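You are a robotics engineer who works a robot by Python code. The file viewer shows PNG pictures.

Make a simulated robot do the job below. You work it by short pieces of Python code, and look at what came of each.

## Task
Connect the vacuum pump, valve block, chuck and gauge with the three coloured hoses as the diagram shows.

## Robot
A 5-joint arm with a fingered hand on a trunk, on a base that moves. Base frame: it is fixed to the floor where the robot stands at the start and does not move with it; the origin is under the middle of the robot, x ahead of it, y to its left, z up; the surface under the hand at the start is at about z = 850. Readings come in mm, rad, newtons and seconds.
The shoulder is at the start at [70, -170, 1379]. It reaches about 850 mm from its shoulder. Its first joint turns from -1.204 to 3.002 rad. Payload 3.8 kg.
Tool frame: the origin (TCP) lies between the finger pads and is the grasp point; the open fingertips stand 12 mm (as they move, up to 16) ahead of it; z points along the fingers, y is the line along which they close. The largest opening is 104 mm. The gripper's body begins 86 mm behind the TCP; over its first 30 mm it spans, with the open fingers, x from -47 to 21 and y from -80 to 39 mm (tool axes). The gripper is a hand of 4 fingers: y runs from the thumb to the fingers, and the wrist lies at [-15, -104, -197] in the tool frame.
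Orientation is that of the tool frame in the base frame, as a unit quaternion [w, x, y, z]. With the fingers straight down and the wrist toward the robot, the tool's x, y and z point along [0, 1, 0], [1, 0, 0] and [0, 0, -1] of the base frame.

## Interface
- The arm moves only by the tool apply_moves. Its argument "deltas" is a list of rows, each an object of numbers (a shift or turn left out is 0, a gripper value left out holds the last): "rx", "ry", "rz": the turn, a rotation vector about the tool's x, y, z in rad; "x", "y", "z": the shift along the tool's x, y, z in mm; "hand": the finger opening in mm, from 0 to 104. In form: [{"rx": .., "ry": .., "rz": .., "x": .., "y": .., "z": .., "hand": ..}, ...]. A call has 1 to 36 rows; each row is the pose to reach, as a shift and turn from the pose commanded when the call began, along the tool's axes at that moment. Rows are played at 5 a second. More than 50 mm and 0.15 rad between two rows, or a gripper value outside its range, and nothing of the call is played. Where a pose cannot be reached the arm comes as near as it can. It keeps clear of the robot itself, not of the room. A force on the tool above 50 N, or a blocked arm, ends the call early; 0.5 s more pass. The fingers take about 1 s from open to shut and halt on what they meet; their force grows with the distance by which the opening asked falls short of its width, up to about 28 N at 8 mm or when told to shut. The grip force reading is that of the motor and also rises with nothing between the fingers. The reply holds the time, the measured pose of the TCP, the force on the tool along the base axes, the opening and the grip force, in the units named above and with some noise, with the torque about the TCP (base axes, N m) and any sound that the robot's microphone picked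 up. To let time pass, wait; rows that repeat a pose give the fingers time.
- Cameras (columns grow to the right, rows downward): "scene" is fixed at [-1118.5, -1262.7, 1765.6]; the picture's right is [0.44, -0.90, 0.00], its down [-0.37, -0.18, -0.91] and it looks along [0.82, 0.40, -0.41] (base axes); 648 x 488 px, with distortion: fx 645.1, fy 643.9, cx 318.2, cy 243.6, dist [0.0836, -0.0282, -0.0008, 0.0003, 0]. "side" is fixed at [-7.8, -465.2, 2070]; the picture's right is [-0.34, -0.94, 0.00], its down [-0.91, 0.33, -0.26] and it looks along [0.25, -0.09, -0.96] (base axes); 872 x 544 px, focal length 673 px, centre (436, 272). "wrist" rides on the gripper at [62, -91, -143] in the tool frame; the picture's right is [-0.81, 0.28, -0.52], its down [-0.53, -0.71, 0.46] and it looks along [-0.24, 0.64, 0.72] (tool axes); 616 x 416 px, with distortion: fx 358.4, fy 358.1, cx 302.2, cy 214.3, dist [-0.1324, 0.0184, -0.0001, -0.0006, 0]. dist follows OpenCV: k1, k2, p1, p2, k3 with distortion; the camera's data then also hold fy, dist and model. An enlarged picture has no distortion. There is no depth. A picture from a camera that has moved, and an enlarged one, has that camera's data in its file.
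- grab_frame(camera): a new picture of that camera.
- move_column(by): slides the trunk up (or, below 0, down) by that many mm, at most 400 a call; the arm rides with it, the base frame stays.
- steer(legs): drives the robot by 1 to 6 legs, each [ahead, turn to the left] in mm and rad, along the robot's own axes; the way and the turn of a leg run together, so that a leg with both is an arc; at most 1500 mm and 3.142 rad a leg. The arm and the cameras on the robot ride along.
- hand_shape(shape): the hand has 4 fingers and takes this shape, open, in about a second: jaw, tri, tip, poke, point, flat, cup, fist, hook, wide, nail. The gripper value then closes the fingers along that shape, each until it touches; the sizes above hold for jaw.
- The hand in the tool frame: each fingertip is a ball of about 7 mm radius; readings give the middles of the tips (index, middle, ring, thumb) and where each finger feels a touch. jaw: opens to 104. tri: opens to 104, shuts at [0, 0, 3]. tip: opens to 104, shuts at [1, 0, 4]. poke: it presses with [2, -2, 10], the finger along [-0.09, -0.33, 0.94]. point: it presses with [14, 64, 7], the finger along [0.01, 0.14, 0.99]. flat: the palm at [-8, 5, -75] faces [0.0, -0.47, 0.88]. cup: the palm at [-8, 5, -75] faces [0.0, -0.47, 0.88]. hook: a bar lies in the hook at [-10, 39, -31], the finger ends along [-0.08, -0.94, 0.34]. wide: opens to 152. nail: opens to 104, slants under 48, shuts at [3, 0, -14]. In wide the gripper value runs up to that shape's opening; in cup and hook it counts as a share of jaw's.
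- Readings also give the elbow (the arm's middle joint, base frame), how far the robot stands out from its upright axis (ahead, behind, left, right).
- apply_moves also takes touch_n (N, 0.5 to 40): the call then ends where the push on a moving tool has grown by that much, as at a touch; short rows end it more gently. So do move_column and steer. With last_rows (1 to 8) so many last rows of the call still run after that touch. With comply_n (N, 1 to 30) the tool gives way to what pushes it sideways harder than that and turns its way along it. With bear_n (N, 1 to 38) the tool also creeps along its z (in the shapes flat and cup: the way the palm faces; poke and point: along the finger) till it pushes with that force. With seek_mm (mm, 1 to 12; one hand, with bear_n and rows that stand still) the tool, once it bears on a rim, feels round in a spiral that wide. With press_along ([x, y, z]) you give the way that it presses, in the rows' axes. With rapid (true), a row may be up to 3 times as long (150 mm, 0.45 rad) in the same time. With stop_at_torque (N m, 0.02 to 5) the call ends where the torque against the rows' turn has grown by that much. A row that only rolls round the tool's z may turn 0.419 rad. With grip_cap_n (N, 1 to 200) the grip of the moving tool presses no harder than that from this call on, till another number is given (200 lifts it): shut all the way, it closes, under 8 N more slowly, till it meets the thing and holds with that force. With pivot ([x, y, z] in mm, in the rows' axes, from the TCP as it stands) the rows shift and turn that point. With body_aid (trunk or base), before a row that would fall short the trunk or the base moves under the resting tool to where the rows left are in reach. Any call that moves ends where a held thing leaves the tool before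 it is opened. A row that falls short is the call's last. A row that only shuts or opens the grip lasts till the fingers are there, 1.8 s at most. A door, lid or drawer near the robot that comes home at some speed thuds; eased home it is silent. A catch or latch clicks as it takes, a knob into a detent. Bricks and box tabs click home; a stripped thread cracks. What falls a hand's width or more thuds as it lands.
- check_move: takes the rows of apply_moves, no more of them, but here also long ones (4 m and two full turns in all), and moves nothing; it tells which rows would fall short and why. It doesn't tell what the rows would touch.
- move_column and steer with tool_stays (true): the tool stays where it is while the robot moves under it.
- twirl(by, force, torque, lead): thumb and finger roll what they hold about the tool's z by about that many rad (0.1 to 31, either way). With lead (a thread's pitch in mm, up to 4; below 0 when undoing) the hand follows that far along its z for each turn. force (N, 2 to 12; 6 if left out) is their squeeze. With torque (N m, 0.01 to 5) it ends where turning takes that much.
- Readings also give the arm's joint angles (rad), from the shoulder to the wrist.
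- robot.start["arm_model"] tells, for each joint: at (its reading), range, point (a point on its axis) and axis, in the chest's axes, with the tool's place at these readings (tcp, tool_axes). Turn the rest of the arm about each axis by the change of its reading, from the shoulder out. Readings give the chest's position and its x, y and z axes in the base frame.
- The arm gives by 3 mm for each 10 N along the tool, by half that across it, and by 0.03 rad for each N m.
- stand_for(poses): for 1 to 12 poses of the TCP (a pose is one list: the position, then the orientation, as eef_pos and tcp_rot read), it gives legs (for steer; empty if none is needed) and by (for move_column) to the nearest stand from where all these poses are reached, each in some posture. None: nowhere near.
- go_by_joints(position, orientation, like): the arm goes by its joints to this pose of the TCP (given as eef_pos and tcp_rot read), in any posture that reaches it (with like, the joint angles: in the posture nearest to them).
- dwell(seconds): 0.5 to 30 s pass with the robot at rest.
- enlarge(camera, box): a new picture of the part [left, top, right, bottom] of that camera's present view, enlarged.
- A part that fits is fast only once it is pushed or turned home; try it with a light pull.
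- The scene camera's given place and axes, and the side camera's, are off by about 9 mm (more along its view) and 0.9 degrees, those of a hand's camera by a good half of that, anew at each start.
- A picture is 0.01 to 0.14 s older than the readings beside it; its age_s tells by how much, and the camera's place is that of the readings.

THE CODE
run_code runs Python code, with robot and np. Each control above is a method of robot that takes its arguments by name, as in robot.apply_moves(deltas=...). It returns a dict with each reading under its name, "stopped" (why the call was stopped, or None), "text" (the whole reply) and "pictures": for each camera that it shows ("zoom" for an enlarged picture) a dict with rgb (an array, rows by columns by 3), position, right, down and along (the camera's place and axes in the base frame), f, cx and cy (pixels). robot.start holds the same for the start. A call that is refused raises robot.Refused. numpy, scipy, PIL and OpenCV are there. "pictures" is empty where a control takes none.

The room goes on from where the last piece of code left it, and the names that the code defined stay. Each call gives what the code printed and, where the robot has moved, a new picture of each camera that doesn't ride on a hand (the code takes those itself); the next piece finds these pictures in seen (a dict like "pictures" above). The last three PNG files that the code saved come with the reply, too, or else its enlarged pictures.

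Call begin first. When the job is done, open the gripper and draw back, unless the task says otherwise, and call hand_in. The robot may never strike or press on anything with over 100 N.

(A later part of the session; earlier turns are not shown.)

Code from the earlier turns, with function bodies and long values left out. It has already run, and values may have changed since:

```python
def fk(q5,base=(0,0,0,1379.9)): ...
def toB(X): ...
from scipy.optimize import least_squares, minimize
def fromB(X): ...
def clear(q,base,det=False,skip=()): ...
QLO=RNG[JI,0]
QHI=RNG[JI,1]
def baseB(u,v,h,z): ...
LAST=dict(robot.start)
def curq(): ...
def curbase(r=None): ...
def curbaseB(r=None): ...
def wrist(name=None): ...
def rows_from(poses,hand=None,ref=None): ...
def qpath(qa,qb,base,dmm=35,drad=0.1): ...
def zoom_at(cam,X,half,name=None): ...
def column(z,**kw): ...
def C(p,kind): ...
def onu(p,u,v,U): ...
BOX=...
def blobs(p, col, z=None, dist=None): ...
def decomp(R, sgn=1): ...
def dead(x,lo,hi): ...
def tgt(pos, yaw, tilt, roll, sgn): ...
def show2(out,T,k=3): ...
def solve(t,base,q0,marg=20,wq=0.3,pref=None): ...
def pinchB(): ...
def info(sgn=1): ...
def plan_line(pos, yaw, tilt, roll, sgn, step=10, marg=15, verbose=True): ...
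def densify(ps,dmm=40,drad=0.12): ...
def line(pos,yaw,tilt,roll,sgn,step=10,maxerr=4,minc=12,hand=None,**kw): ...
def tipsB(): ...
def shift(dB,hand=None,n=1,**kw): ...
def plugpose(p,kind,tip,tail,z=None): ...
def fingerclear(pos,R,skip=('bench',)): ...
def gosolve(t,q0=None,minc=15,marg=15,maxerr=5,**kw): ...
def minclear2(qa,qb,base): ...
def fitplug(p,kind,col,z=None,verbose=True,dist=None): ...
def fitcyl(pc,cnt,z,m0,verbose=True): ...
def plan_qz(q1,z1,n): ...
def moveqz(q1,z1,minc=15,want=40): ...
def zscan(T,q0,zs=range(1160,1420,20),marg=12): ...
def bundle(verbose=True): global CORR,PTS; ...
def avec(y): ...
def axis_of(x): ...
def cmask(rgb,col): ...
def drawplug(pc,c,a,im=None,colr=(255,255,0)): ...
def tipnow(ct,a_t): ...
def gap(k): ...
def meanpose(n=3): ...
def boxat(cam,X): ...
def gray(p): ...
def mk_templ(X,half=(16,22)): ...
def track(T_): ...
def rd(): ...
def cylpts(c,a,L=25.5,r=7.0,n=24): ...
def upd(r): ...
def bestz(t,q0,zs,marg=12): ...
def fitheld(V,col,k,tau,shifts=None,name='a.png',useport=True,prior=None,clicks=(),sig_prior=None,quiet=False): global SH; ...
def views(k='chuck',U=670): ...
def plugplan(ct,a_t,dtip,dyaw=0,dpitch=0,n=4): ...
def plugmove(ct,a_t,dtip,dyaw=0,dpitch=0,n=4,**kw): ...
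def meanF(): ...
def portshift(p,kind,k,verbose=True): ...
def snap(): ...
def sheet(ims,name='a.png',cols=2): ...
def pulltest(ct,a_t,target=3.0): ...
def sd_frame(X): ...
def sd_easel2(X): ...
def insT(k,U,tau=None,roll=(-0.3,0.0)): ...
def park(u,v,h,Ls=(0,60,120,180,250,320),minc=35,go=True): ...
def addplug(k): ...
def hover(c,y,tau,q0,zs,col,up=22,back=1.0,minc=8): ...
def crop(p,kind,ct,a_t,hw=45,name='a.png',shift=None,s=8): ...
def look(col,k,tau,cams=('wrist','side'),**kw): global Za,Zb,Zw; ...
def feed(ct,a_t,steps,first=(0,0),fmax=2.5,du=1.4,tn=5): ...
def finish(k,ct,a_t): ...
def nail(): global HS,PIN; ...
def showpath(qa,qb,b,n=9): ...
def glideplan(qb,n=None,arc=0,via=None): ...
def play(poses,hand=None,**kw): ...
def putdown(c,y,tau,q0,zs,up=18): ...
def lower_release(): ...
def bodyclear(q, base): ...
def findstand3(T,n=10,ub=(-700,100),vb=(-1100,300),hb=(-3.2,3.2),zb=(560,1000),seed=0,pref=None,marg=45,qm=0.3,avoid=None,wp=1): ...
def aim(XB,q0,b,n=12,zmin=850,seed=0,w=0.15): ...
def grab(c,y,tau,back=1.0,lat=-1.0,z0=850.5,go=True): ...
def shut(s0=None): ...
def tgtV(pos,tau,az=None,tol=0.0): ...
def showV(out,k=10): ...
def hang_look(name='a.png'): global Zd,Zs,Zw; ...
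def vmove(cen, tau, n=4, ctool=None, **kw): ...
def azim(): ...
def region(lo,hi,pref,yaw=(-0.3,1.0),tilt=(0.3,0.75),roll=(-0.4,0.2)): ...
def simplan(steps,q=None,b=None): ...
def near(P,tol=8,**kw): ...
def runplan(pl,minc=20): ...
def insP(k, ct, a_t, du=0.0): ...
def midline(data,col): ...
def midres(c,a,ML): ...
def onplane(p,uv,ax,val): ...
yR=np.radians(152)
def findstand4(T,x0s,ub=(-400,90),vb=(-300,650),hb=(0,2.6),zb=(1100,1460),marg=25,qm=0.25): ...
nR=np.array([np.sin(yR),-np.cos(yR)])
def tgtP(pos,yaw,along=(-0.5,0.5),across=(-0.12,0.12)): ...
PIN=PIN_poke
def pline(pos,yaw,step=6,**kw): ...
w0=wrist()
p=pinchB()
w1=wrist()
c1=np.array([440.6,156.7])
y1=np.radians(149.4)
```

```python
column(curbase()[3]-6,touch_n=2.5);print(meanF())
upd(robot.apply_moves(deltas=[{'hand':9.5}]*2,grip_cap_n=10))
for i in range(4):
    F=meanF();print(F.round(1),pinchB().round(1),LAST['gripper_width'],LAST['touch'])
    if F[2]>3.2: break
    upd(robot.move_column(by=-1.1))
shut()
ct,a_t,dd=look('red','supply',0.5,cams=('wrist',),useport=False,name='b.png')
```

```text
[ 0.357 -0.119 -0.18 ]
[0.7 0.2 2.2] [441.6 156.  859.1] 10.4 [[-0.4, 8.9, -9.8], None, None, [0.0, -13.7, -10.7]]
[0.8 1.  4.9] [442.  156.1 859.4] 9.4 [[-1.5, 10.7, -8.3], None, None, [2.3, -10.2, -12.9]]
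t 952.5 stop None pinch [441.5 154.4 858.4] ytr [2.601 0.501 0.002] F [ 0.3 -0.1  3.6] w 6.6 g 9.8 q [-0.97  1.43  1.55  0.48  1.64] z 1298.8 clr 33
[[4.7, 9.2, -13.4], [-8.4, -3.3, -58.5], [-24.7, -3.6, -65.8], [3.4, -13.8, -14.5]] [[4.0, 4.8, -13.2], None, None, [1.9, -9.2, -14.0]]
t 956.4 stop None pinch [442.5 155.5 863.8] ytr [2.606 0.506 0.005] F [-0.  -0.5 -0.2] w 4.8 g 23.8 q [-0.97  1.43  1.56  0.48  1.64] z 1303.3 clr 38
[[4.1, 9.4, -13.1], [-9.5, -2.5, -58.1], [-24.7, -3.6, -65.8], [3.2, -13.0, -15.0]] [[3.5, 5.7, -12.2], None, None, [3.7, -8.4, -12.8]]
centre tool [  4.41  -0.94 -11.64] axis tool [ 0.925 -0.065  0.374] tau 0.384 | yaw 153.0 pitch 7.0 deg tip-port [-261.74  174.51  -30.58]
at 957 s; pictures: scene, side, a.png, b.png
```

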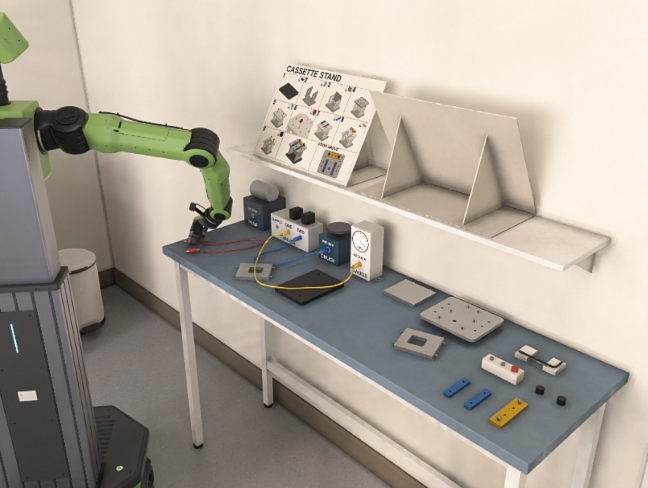

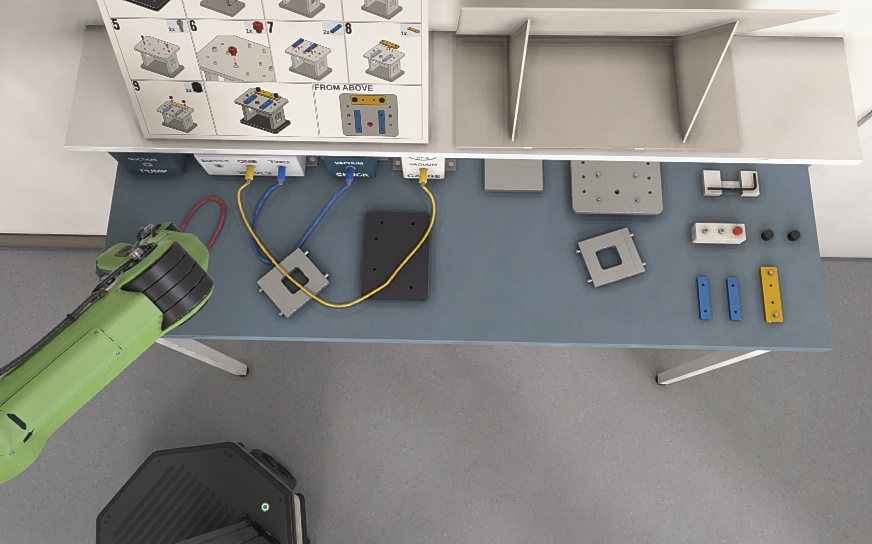

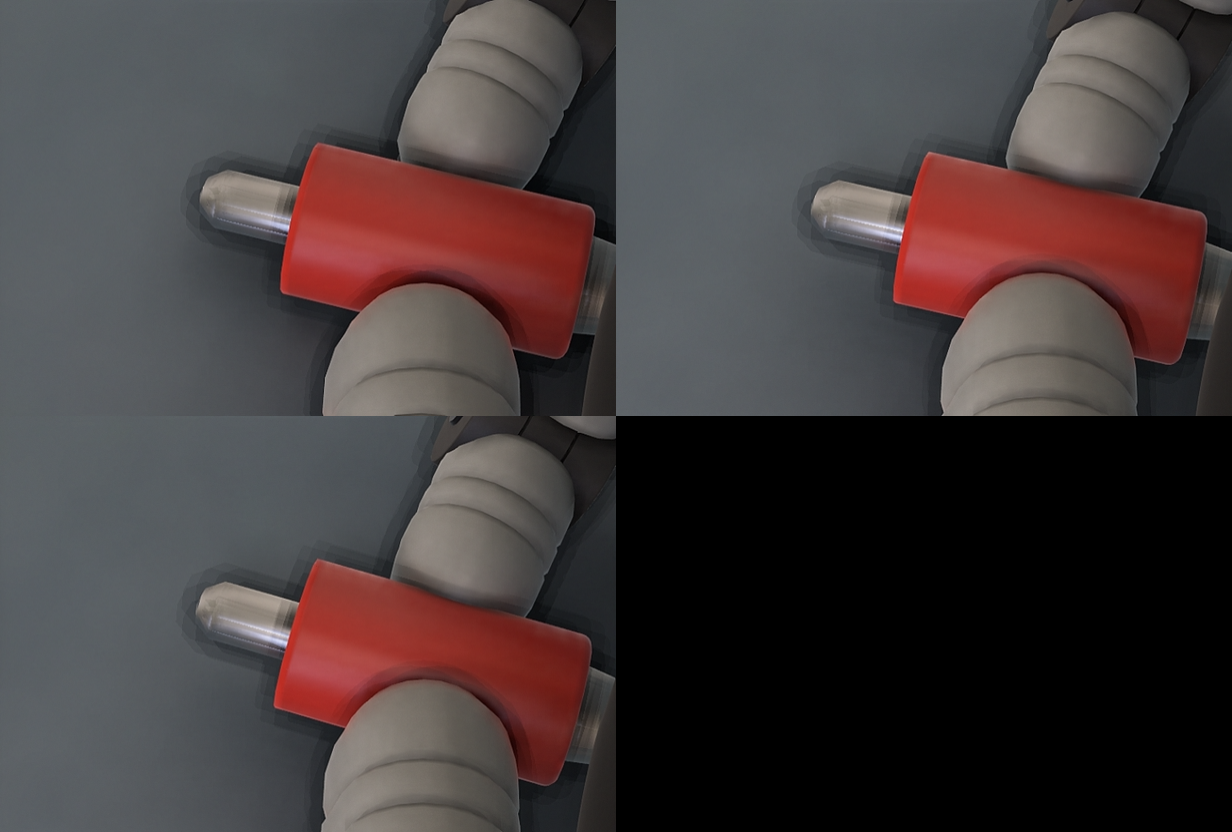

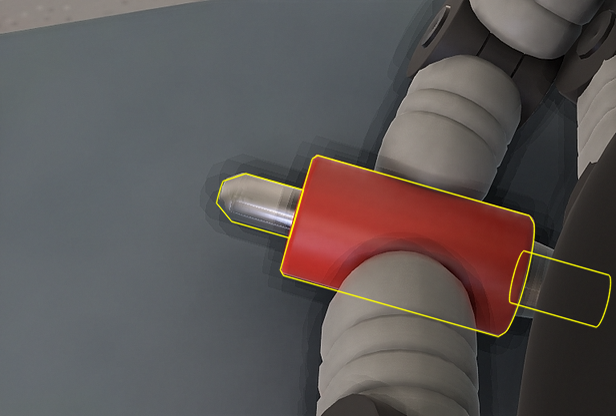

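```python
b=curbaseB()
for z in (1320,1340,1360,1380,1400):
    B=baseB(*b[:3],z);q,e=solve(insP('supply',ct,a_t,9),B,np.array([0.03,0.87,1.1,-1.5,2.45]),marg=0);print(z,q.round(2),'e %.1f'%e,np.round(decomp(fk(q,B)[1]),2),{k:v for k,v in clear(q,B,det=True).items() if v[0]<30})
B=baseB(*b[:3],1360);qS,e=solve(insP('supply',ct,a_t,-35),B,np.array([0.03,0.87,1.1,-1.5,2.45]));print(qS,e)
qa=curq()
for t in np.linspace(0,1,9):
    q=qa+(qS-qa)*t;p,R,J=fk(q,B);print(toB(p+R@PIN).round(0),np.round(decomp(R),2),'clr',round(clear(q,B).min()))
```

```text
1320 [ 0.1   0.89  1.09 -1.62  2.36] e 0.0 [-0.07  0.4  -0.22] {'bracket': (21, 21), 'pump': (14, 15), 'motor': (1, 21), 'valve': (5, 14), 'knobs': (25, 12), 'plug_one': (14, 11)}
1340 [ 0.11  0.86  1.03 -1.56  2.37] e 0.0 [-0.07  0.4  -0.18] {'bracket': (17, 21), 'pump': (15, 15), 'motor': (2, 21), 'valve': (5, 14), 'knobs': (25, 12), 'plug_one': (13, 11)}
1360 [ 0.13  0.84  0.96 -1.49  2.38] e 0.0 [-0.07  0.39 -0.15] {'bracket': (13, 21), 'pump': (15, 15), 'motor': (4, 21), 'valve': (5, 14), 'knobs': (26, 12), 'plug_one': (12, 11)}
1380 [ 0.16  0.81  0.88 -1.41  2.39] e 0.0 [-0.07  0.39 -0.11] {'bracket': (9, 21), 'pump': (16, 15), 'motor': (6, 21), 'valve': (5, 14), 'knobs': (26, 12), 'plug_one': (12, 11)}
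1400 [ 0.19  0.79  0.79 -1.32  2.39] e 0.0 [-0.07  0.39 -0.08] {'bracket': (6, 21), 'pump': (17, 15), 'motor': (8, 21), 'valve': (5, 14), 'knobs': (26, 12), 'plug_one': (11, 11)}
[-0.037  0.834  1.188 -1.641  2.473] 0.00010127439566076646
[442. 155. 920.] [2.61 0.5  0.  ] clr 60
[517. 149. 911.] [ 2.29  0.37 -0.03] clr 50
[585. 131. 910.] [ 1.95  0.3  -0.1 ] clr 44
[637. 101. 913.] [ 1.61  0.29 -0.17] clr -8
[671.  66. 916.] [ 1.26  0.32 -0.22] clr -9
[685.  32. 915.] [ 0.9   0.36 -0.25] clr -20
[679.   5. 910.] [ 0.56  0.4  -0.24] clr -22
[657. -10. 903.] [ 0.23  0.41 -0.22] clr 10
[622.  -9. 897.] [-0.07  0.4  -0.22] clr 26
at 957 s; pictures: none, as the robot has not moved
```

```python
for k_ in ('motor','bracket'): BOX.pop(k_)
for i,an in enumerate(np.radians([15,30,45,60,75])): BOX['motor%d'%i]=([733-31*np.cos(an-np.radians(8)),70,950],[765,168,980+31*np.sin(an+np.radians(8))])
for i in range(4): BOX['bracket%d'%i]=([670+30*i,0,1140-22*(i+1)],[795,110,1140])
B=baseB(*b[:3],1360);q,e=solve(insP('supply',ct,a_t,9),B,qS,marg=0);print({k:v for k,v in clear(q,B,det=True).items() if v[0]<30})
column(1360);info()
qm_=curq()+(qS-curq())*0.5
qM,e=solve(region([505,85,905],[545,125,925],[525,105,915],yaw=(1.1,1.4),tilt=(0.3,0.6),roll=(-0.3,0.05)),curbase(),qm_);print(qM,e)
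ps,cm=glideplan(qM)
if cm>20: r=play(densify(ps));info()
sheet([snap(),zoom_at('scene',fromB([520,60,860]),70)])
```

```text
{'pump': (15, 15), 'valve': (5, 14), 'knobs': (26, 12), 'plug_one': (12, 11), 'motor0': (16, 21), 'motor1': (13, 21), 'motor2': (12, 21), 'motor3': (15, 21), 'motor4': (21, 21)}
t 958.2 stop None pinch [442.7 154.4 920.6] ytr [2.602 0.502 0.005] F [ 1.   0.1 -0.5] w 4.8 g 24.0 q [-0.97  1.43  1.56  0.48  1.64] z 1360.8 clr 83
[-0.811  1.212  1.898 -0.979  2.378] 0.19385089809799638
glide n 20 clr 47 ytr [[2.58, 0.5, 0.03], [2.41, 0.51, 0.15], [1.84, -0.04, -0.01], [1.5, 0.14, -0.05]]
STOPPED out of reach, approached as far as the arm can: row 10 (row 10: the arm can't take that pose from this posture; short by 2.0 mm and 0.105 rad)
t 960.4 stop out of reach, approached as far as the arm can: row 10 (row 10: the arm can't take that pose from this posture; short by 2.0 mm and 0.105 rad) pinch [483.4 137.4 914.4] ytr [2.285 0.507 0.201] F [-0.4  0.3  0.3] w 4.8 g 23.8 q [-1.02  1.5   1.51  0.35  2.02] z 1362.5 clr 61
at 960 s; pictures: scene, side, a.png
```

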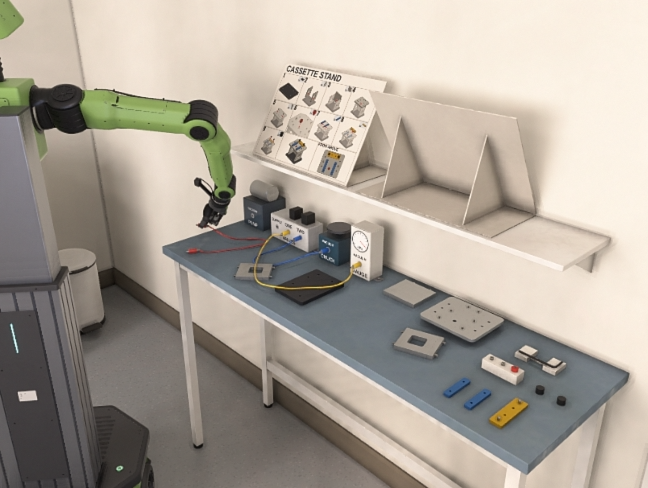

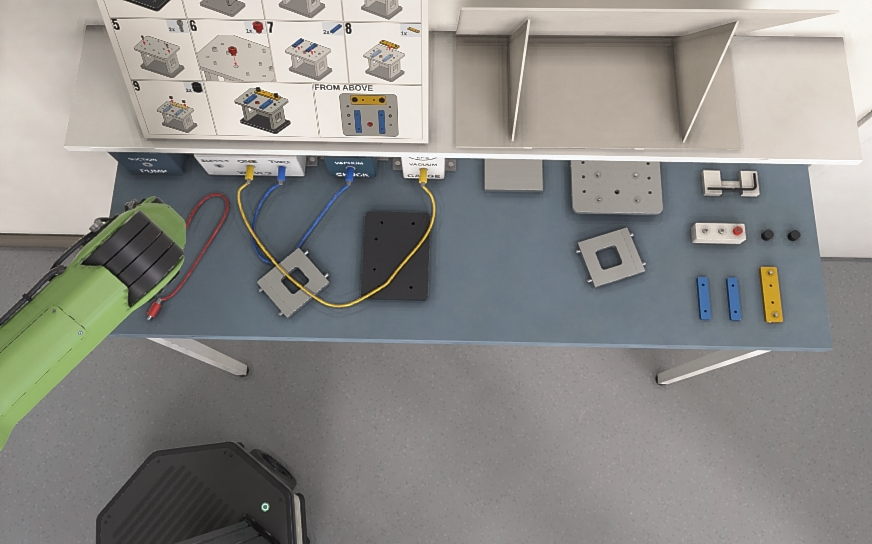

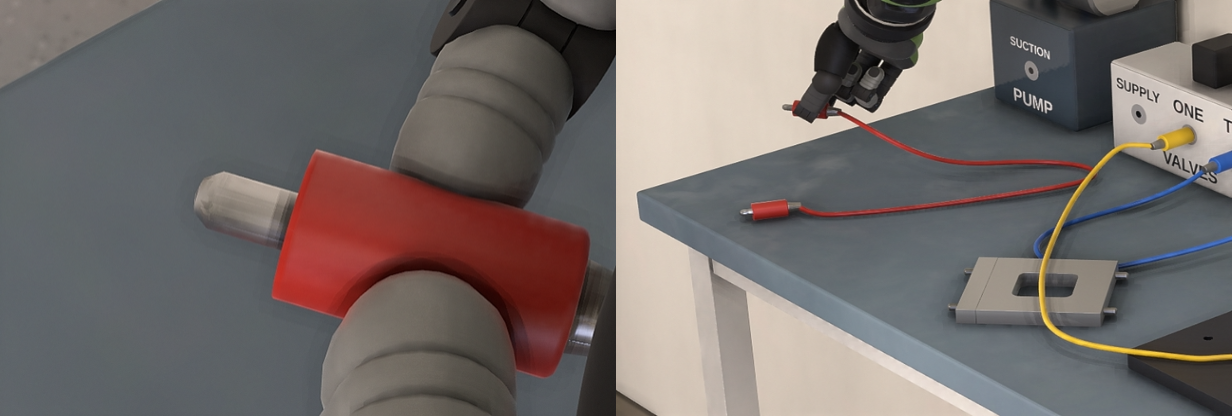

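```python
def smoothpath(qb,n=16,lo=(440,-20,900),hi=(625,170,960),marg=25,tilt=(0.15,0.8),w=30):
    b=curbase();qa=curq();lo=np.array(lo,float);hi=np.array(hi,float);Q0=np.array([qa+(qb-qa)*t for t in np.linspace(0,1,n+1)[1:-1]])
    def f(x):
        Q=np.vstack([qa,x.reshape(-1,5),qb]);o=[w*np.diff(Q,axis=0).ravel(),3*w*np.diff(Q,2,axis=0).ravel()]
        for q in Q[1:-1]:
            p,R,_=fk(q,b);o+=[dead(toB(p+R@PIN),lo,hi)/2,[max(0,marg-clear(q,b).min())/2,30*dead(decomp(R)[1],*tilt)]]
        return np.concatenate(o)
    s=least_squares(f,np.clip(Q0,QLO+0.051,QHI-0.051).ravel(),bounds=(np.tile(QLO+0.05,n-1),np.tile(QHI-0.05,n-1)),max_nfev=25)
    Q=np.vstack([qa,s.x.reshape(-1,5),qb])
    for i,q in enumerate(Q):
        p,R,_=fk(q,b);print(i,toB(p+R@PIN).round(0),np.round(decomp(R),2),q.round(2),'clr',round(clear(q,b).min()))
    return Q
def playQ(Q,**kw):
    b=curbase();ps=[]
    for qa,qb in zip(Q[:-1],Q[1:]): ps+=qpath(qa,qb,b,dmm=15,drad=0.07)
    r=play(ps,**kw);info();return r
qS,e=solve(insP('supply',ct,a_t,-35),curbase(),qS)
Q=smoothpath(qS,n=12)
```

```text
0 [483. 136. 915.] [2.29 0.5  0.2 ] [-1.02  1.5   1.51  0.35  2.02] clr 51
1 [512. 135. 908.] [2.09 0.44 0.14] [-0.95  1.44  1.53  0.16  2.06] clr 45
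2 [539. 131. 903.] [1.9  0.39 0.08] [-0.89  1.37  1.55 -0.04  2.1 ] clr 41
3 [562. 123. 901.] [1.71 0.36 0.02] [-0.83  1.31  1.57 -0.23  2.14] clr 40
4 [582. 111. 900.] [ 1.52  0.35 -0.04] [-0.76  1.25  1.59 -0.42  2.18] clr 39
5 [598.  97. 900.] [ 1.32  0.35 -0.09] [-0.7   1.18  1.59 -0.6   2.22] clr 31
6 [609.  80. 900.] [ 1.12  0.36 -0.13] [-0.63  1.12  1.59 -0.79  2.26] clr 26
7 [617.  61. 899.] [ 0.92  0.37 -0.16] [-0.55  1.06  1.57 -0.96  2.3 ] clr 23
8 [623.  41. 899.] [ 0.72  0.38 -0.19] [-0.47  1.01  1.53 -1.12  2.34] clr 25
9 [626.  22. 899.] [ 0.51  0.39 -0.21] [-0.37  0.96  1.47 -1.27  2.37] clr 29
10 [627.   7. 899.] [ 0.31  0.4  -0.22] [-0.27  0.91  1.39 -1.41  2.41] clr 31
11 [627.  -3. 898.] [ 0.12  0.41 -0.22] [-0.16  0.87  1.3  -1.53  2.44] clr 24
12 [622.  -9. 897.] [-0.07  0.4  -0.22] [-0.04  0.83  1.18 -1.63  2.48] clr 26
at 960 s; pictures: none, as the robot has not moved
```

```python
r=playQ(Q[:6]);sheet([snap(),zoom_at('scene',fromB([540,40,860]),70)])
```

```text
STOPPED out of reach, approached as far as the arm can: row 4 (row 4: the arm can't take that pose from this posture; short by 9.0 mm and 0.07 rad)
t 961.4 stop out of reach, approached as far as the arm can: row 4 (row 4: the arm can't take that pose from this posture; short by 9.0 mm and 0.07 rad) pinch [511.8 134.7 904.9] ytr [2.104 0.438 0.146] F [0.3 1.1 0.5] w 4.8 g 24.3 q [-0.96  1.44  1.53  0.17  2.05] z 1360.4 clr 73
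at 962 s; pictures: scene, side, a.png
```

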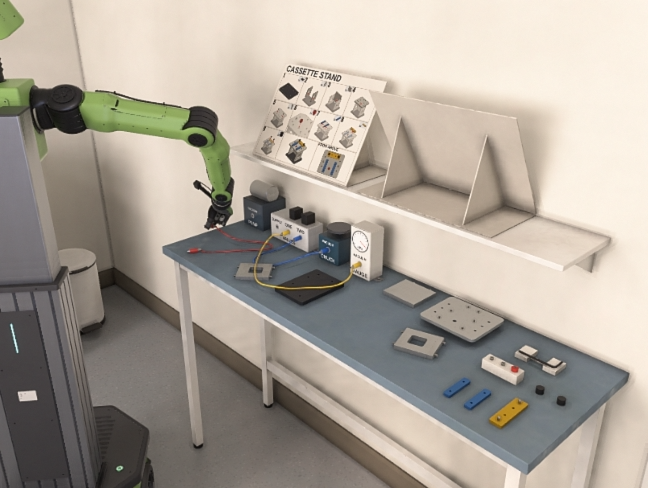

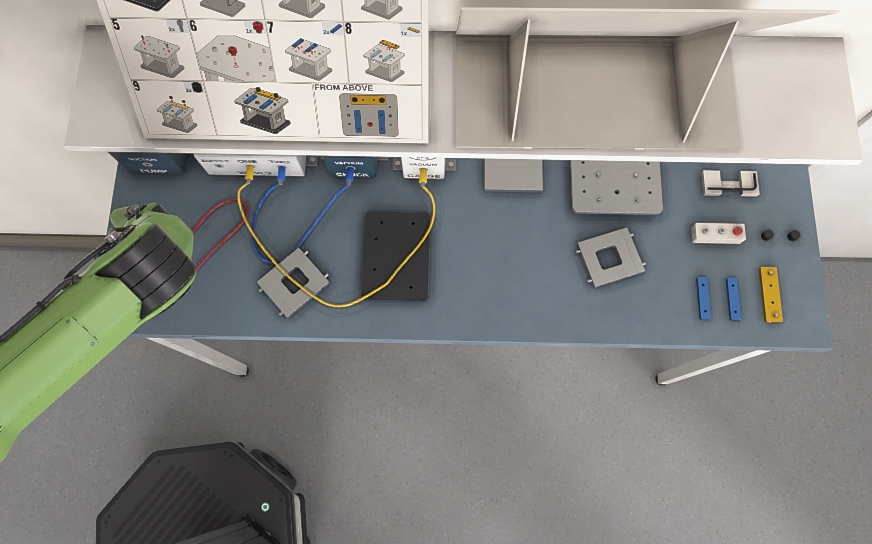

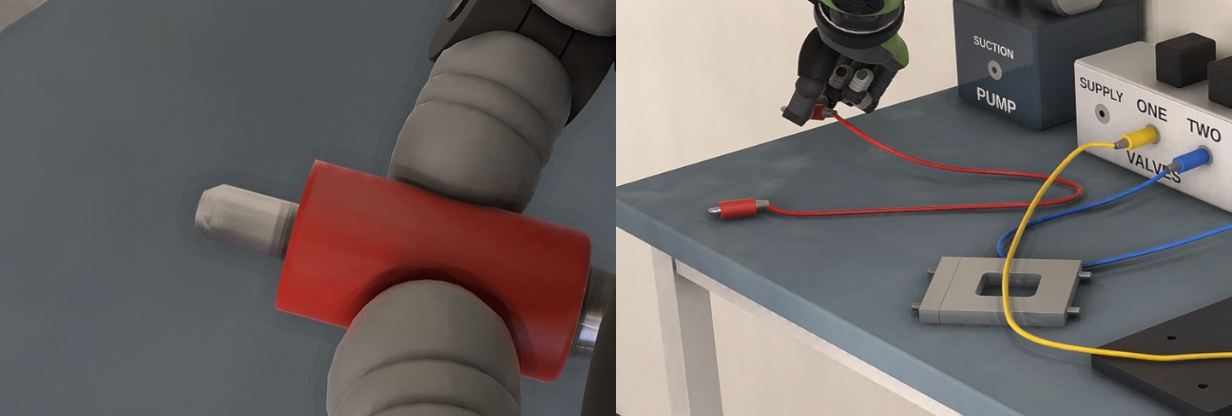

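```python
def rowsQ(Q):
    b=curbase();ps=[]
    for qa,qb in zip(Q[:-1],Q[1:]): ps+=qpath(qa,qb,b,dmm=15,drad=0.07)
    return rows_from(ps[:36])
print(LAST['text'][:600])
Q2=np.vstack([curq(),Q[2:7]])
r=robot.check_move(deltas=rowsQ(Q2));print(r['text'])
```

```text
time_s: 961.4
eef_pos: [523.2, -56.0, 890.9]
tcp_rot: [-0.211, 0.642, 0.732, 0.086]
ft_force: [0.7, 0.9, 0.5]
moment: [-0.01, 0.02, 0.02]
gripper_width: 4.8
grip_force: 24.3
shape: nail
fingertips: [[4.1, 9.4, -13.1], [-9.5, -2.5, -58.1], [-24.7, -3.6, -65.8], [3.2, -13.0, -15.0]]
touch: [[3.6, 5.4, -12.7], -, -, [4.2, -7.9, -11.6]]
joint angles: [-0.958, 1.44, 0.0, 1.527, 0.0, 0.168, 2.051]
elbow: [302.5, -212.6, 1311.3]
out of reach, approached as far as the arm can: row 4 (row 4: the arm can't take that pose from this posture; short by 9.0 mm and 0.07 rad)
joints allow a turn about the tool
every row is in reach
fingertips at the last pose, as now bent (base frame): [[603.0, -149.0, 899.0], [571.0, -157.0, 936.0], [557.0, -167.0, 936.0], [586.0, -135.0, 897.0]]
at 962 s; pictures: scene, side
```

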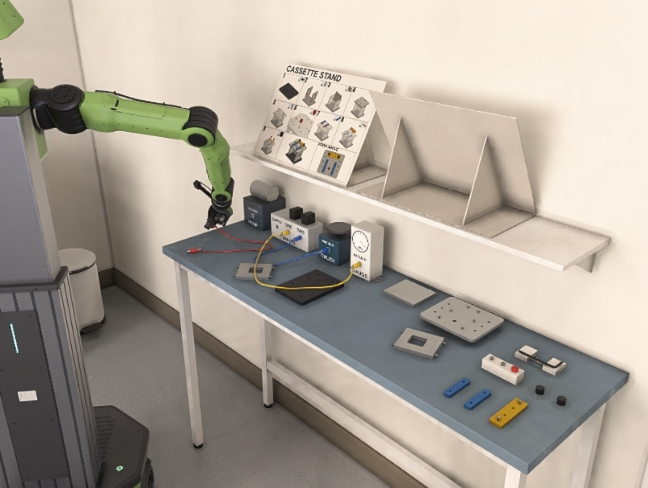

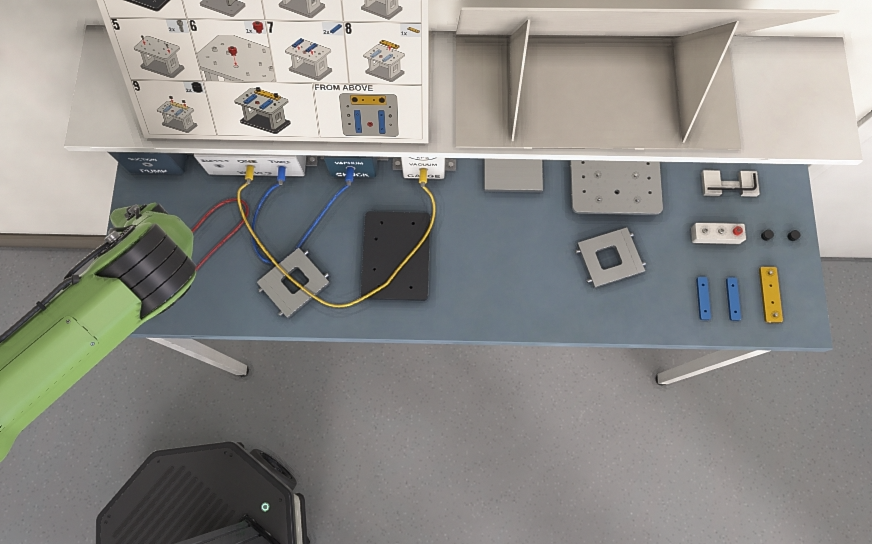

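```python
r=playQ(np.vstack([curq(),Q[2:6]]));sheet([snap(),zoom_at('scene',fromB([540,0,860]),70)])
```

```text
t 965.1 stop None pinch [594.6  98.  898.3] ytr [ 1.316  0.35  -0.085] F [-0.5 -0.1 -0.2] w 4.7 g 23.8 q [-0.7   1.19  1.61 -0.62  2.24] z 1360.0 clr 56
at 965 s; pictures: scene, side, a.png
```

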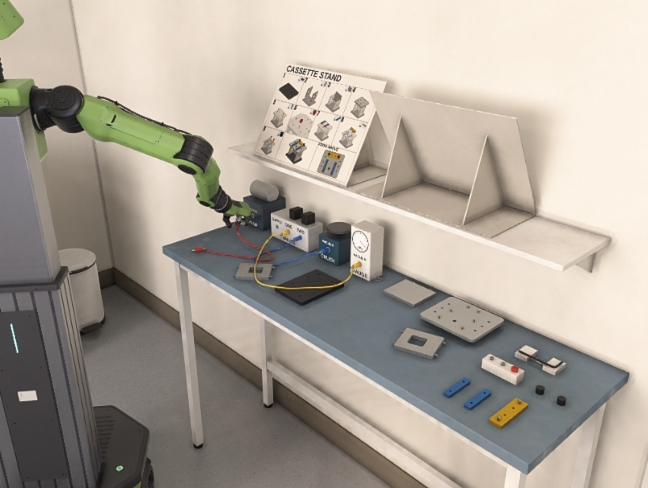

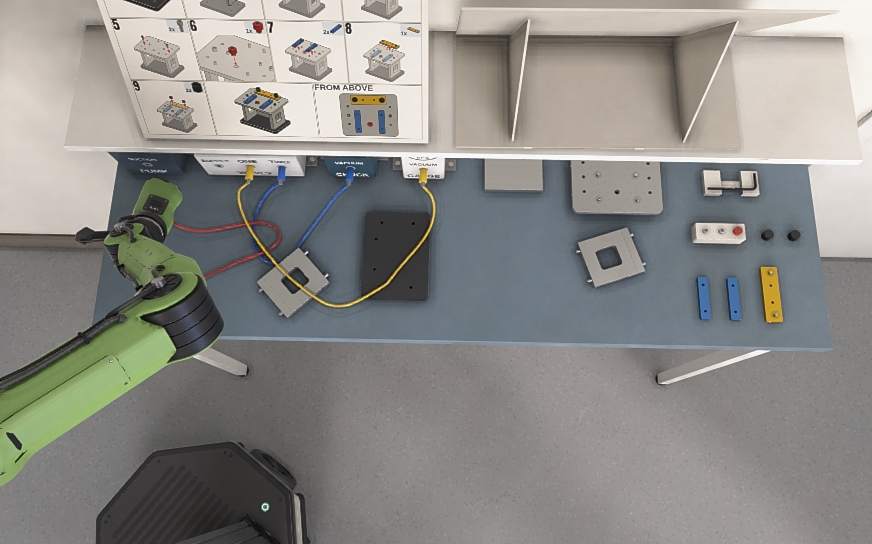

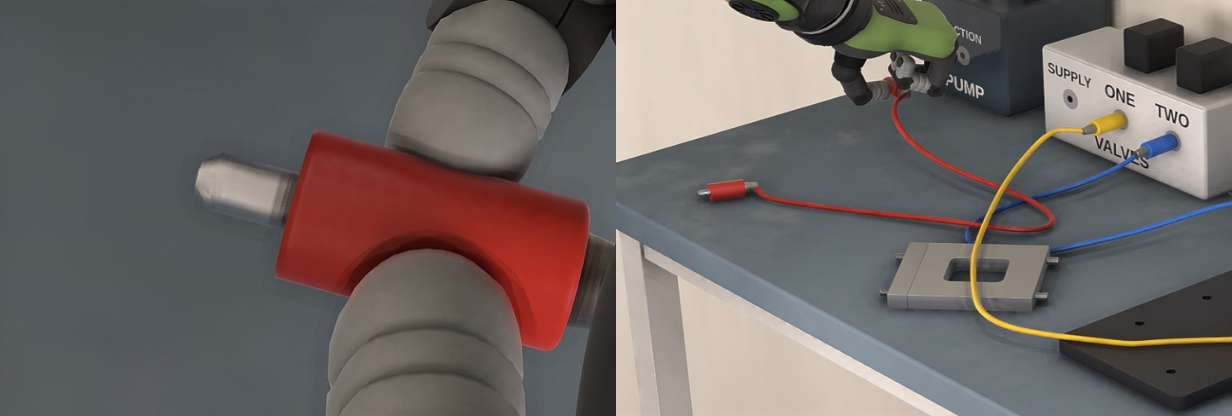

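```python
r=playQ(np.vstack([curq(),Q[6:]]))
if not r['stopped']:
    ct,a_t,dd=look('red','supply',0.42,cams=('wrist','side'))
```

```text
t 969.7 stop None pinch [620.8  -8.  894.8] ytr [-0.066  0.409 -0.217] F [ 0.4 -0.5  0. ] w 4.2 g 24.0 q [-0.05  0.83  1.2  -1.64  2.49] z 1360.0 clr 51
wrist port offset mm [-2.2 -2.2] score 0.00 px [-97.9  70.9]
side port offset mm [0.46 0.12] score 0.37 px [455.9 241.2]
centre tool [  4.04  -1.67 -11.2 ] axis tool [ 0.942 -0.069  0.33 ] tau 0.337 | yaw 1.0 pitch 3.2 deg tip-port [-36.19   1.72  -1.81]
at 970 s; pictures: scene, side, a.png
```

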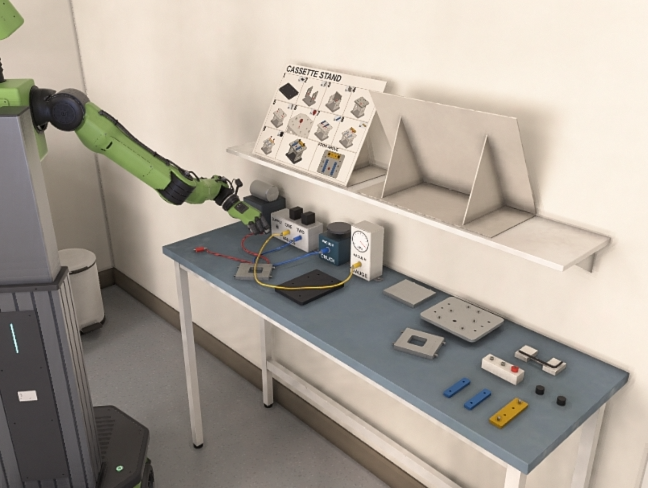

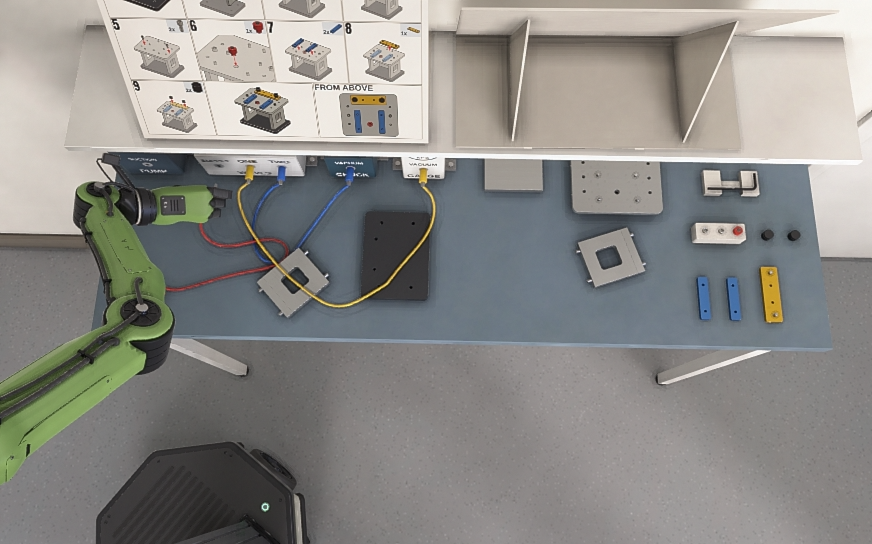

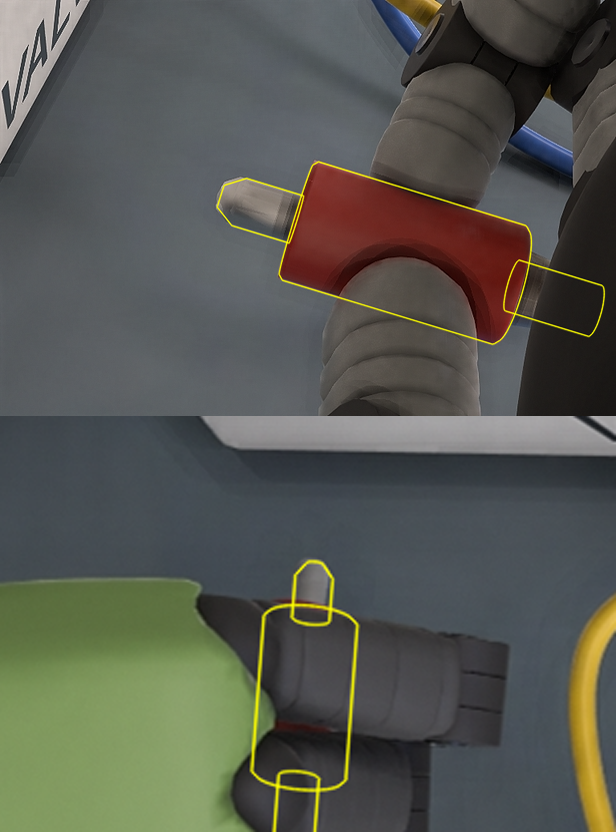

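```python
b=curbaseB()
for z in (1340,1360,1380,1400,1420):
    B=baseB(*b[:3],z);q,e=solve(tgt([632,12,858],(-0.25,0.4),0.51,0,1),B,curq());print(z,q.round(2),'e %.1f yaw %.2f'%(e,decomp(fk(q,B)[1])[0]),{k:v for k,v in clear(q,B,det=True).items() if v[0]<30})
w=wrist('a.png')
```

```text
1340 [ 0.08  0.77  1.05 -1.55  2.69] e 7.9 yaw -0.26 {'bench': (-6, 13), 'apron': (17, 13)}
1360 [ 0.09  0.75  0.99 -1.48  2.69] e 3.5 yaw -0.25 {'bench': (-4, 13), 'apron': (19, 13)}
1380 [ 0.05  0.74  0.98 -1.38  2.66] e 0.0 yaw -0.16 {'bench': (-2, 10), 'apron': (21, 10)}
1400 [-0.24  0.81  1.14 -0.93  2.46] e 1.0 yaw 0.40 {'bench': (-2, 10), 'valve': (28, 12), 'apron': (21, 10), 'plug_one': (17, 12)}
1420 [-0.19  0.78  1.04 -0.87  2.42] e 5.4 yaw 0.40 {'bench': (-1, 10), 'valve': (27, 12), 'apron': (22, 10), 'plug_one': (16, 12)}
at 970 s; pictures: a.png
```

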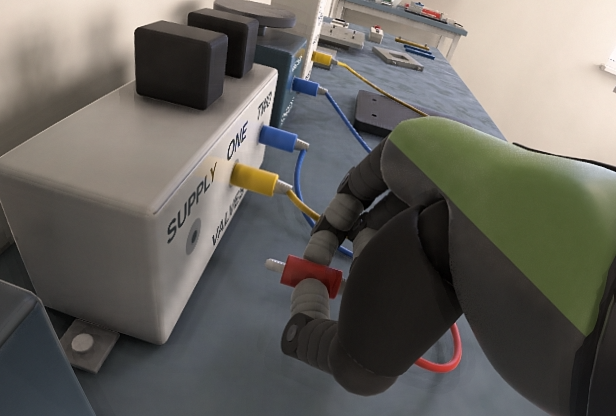

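```python
B=baseB(*b[:3],1388);qL,e=solve(tgt([632,12,858],(-0.1,0.2),0.51,0,1),B,np.array([-0.05,0.76,1.02,-1.25,2.6]));print(qL,e,np.round(decomp(fk(qL,B)[1]),2))
moveqz(qL,1415,minc=12,want=20);info()
column(curbase()[3]-(pinchB()[2]-870),touch_n=3);info()
upd(robot.apply_moves(deltas=[{'hand':0}]*4,grip_cap_n=7));s0=snap()
column(curbase()[3]-(pinchB()[2]-858),touch_n=4)
for i in range(5):
    F=meanF();print(F.round(1),pinchB().round(1),LAST['gripper_width'],LAST['touch'])
    if F[2]>3.0: break
    upd(robot.move_column(by=-1.5))
s1=snap();sheet([s0,s1],'b.png')
```

```text
[-0.063  0.764  1.064 -1.247  2.593] 0.0002328039386008793 [0.03 0.51 0.  ]
moveqz steps 2 clr 24
t 972.4 stop None pinch [634.   13.  889.2] ytr [ 0.023  0.511 -0.001] F [0.8 0.2 0.5] w 4.1 g 23.8 q [-0.06  0.76  1.06 -1.26  2.6 ] z 1415.6 clr 61
t 974.2 stop None pinch [634.6  10.7 868.8] ytr [0.023 0.509 0.003] F [ 0.2 -0.3 -0.8] w 4.1 g 23.9 q [-0.05  0.76  1.05 -1.25  2.59] z 1400.5 clr 44
COL STOPPED the force on the tool changed by as much as was asked; the commanded pose is now the measured one
[-0.2 -0.1  2.1] [634.1  12.4 858.1] 5.9 [[3.6, 4.3, -12.0], None, None, [2.4, -8.1, -13.8]]
[1.2 0.2 3.7] [634.1  12.4 858.1] 5.9 [[3.1, 4.8, -11.9], None, None, [1.9, -7.9, -14.8]]
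at 979 s; pictures: scene, side, b.png
```

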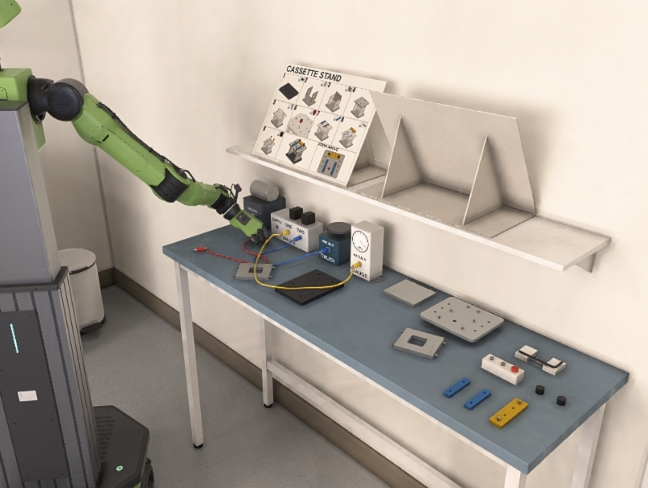

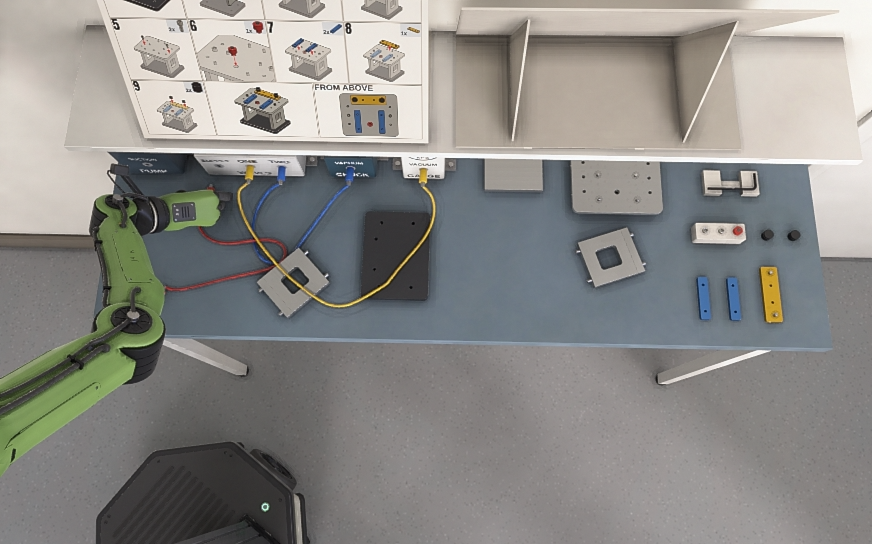

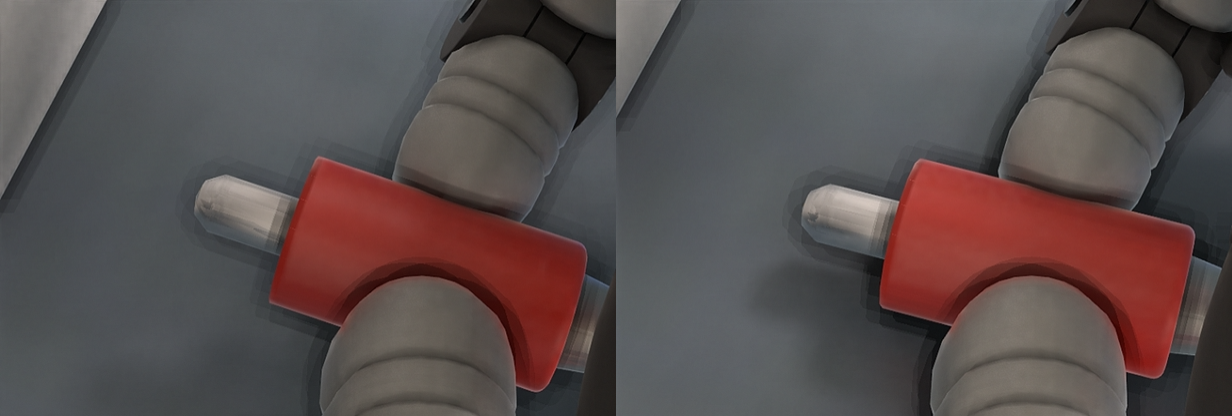

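```python
upd(robot.apply_moves(deltas=[{'hand':9.3}]*2,grip_cap_n=10))
for i in range(4):
    F=meanF();print(F.round(1),pinchB().round(1),LAST['gripper_width'],LAST['touch'])
    if F[2]>3.2: break
    upd(robot.move_column(by=-1.1))
s0=snap()
upd(robot.apply_moves(deltas=[{'hand':0}],grip_cap_n=10));upd(robot.dwell(seconds=0.8))
for cap in (16,24):
    upd(robot.apply_moves(deltas=[{'hand':0}]*4,grip_cap_n=cap));print(meanF().round(1),LAST['gripper_width'],LAST['grip_force'])
s1=snap();column(curbase()[3]+12);info();print(LAST['fingertips'],LAST['touch']);sheet([s0,s1,snap()],'b.png')
ct,a_t,dd=look('red','supply',0.5,cams=('wrist','side'),shifts={'side':np.array([0.46,0.12]),'wrist':np.zeros(2)})
```

```text
[0.2 0.1 1.2] [634.1  12.4 858. ] 9.9 [[1.0, 9.2, -9.2], None, None, [1.7, -8.8, -13.4]]
[ 0.4 -0.2  3. ] [634.2  12.6 857.9] 9.4 [[0.5, 10.5, -8.5], None, None, [1.7, -8.5, -13.5]]
[-0.5 -0.6  3.2] [635.5  11.4 857. ] 9.6 [[2.5, 6.6, -13.0], None, None, [1.7, -7.5, -13.3]]
[-0.1 -0.5  4.8] 7.8 15.9
[-0.2 -0.3  4.9] 7.0 23.8
t 988.5 stop None pinch [634.9  12.8 869.3] ytr [ 0.023  0.512 -0.005] F [ 0.3 -0.3  0.2] w 6.4 g 10.3 q [-0.05  0.77  1.07 -1.26  2.6 ] z 1394.5 clr 43
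[[4.1, 10.0, -13.4], [-8.1, -2.1, -59.3], [-24.5, -2.7, -66.3], [1.9, -12.8, -15.1]] [[2.7, 6.3, -12.9], None, None, [3.0, -8.8, -12.7]]
side rows 8 len 2.2 width 14.29
centre tool [  4.58  -1.58 -14.73] axis tool [ 0.892 -0.103  0.44 ] tau 0.458 | yaw 7.3 pitch 3.3 deg tip-port [-23.21  25.46 -24.64]
at 989 s; pictures: scene, side, b.png, a.png
```

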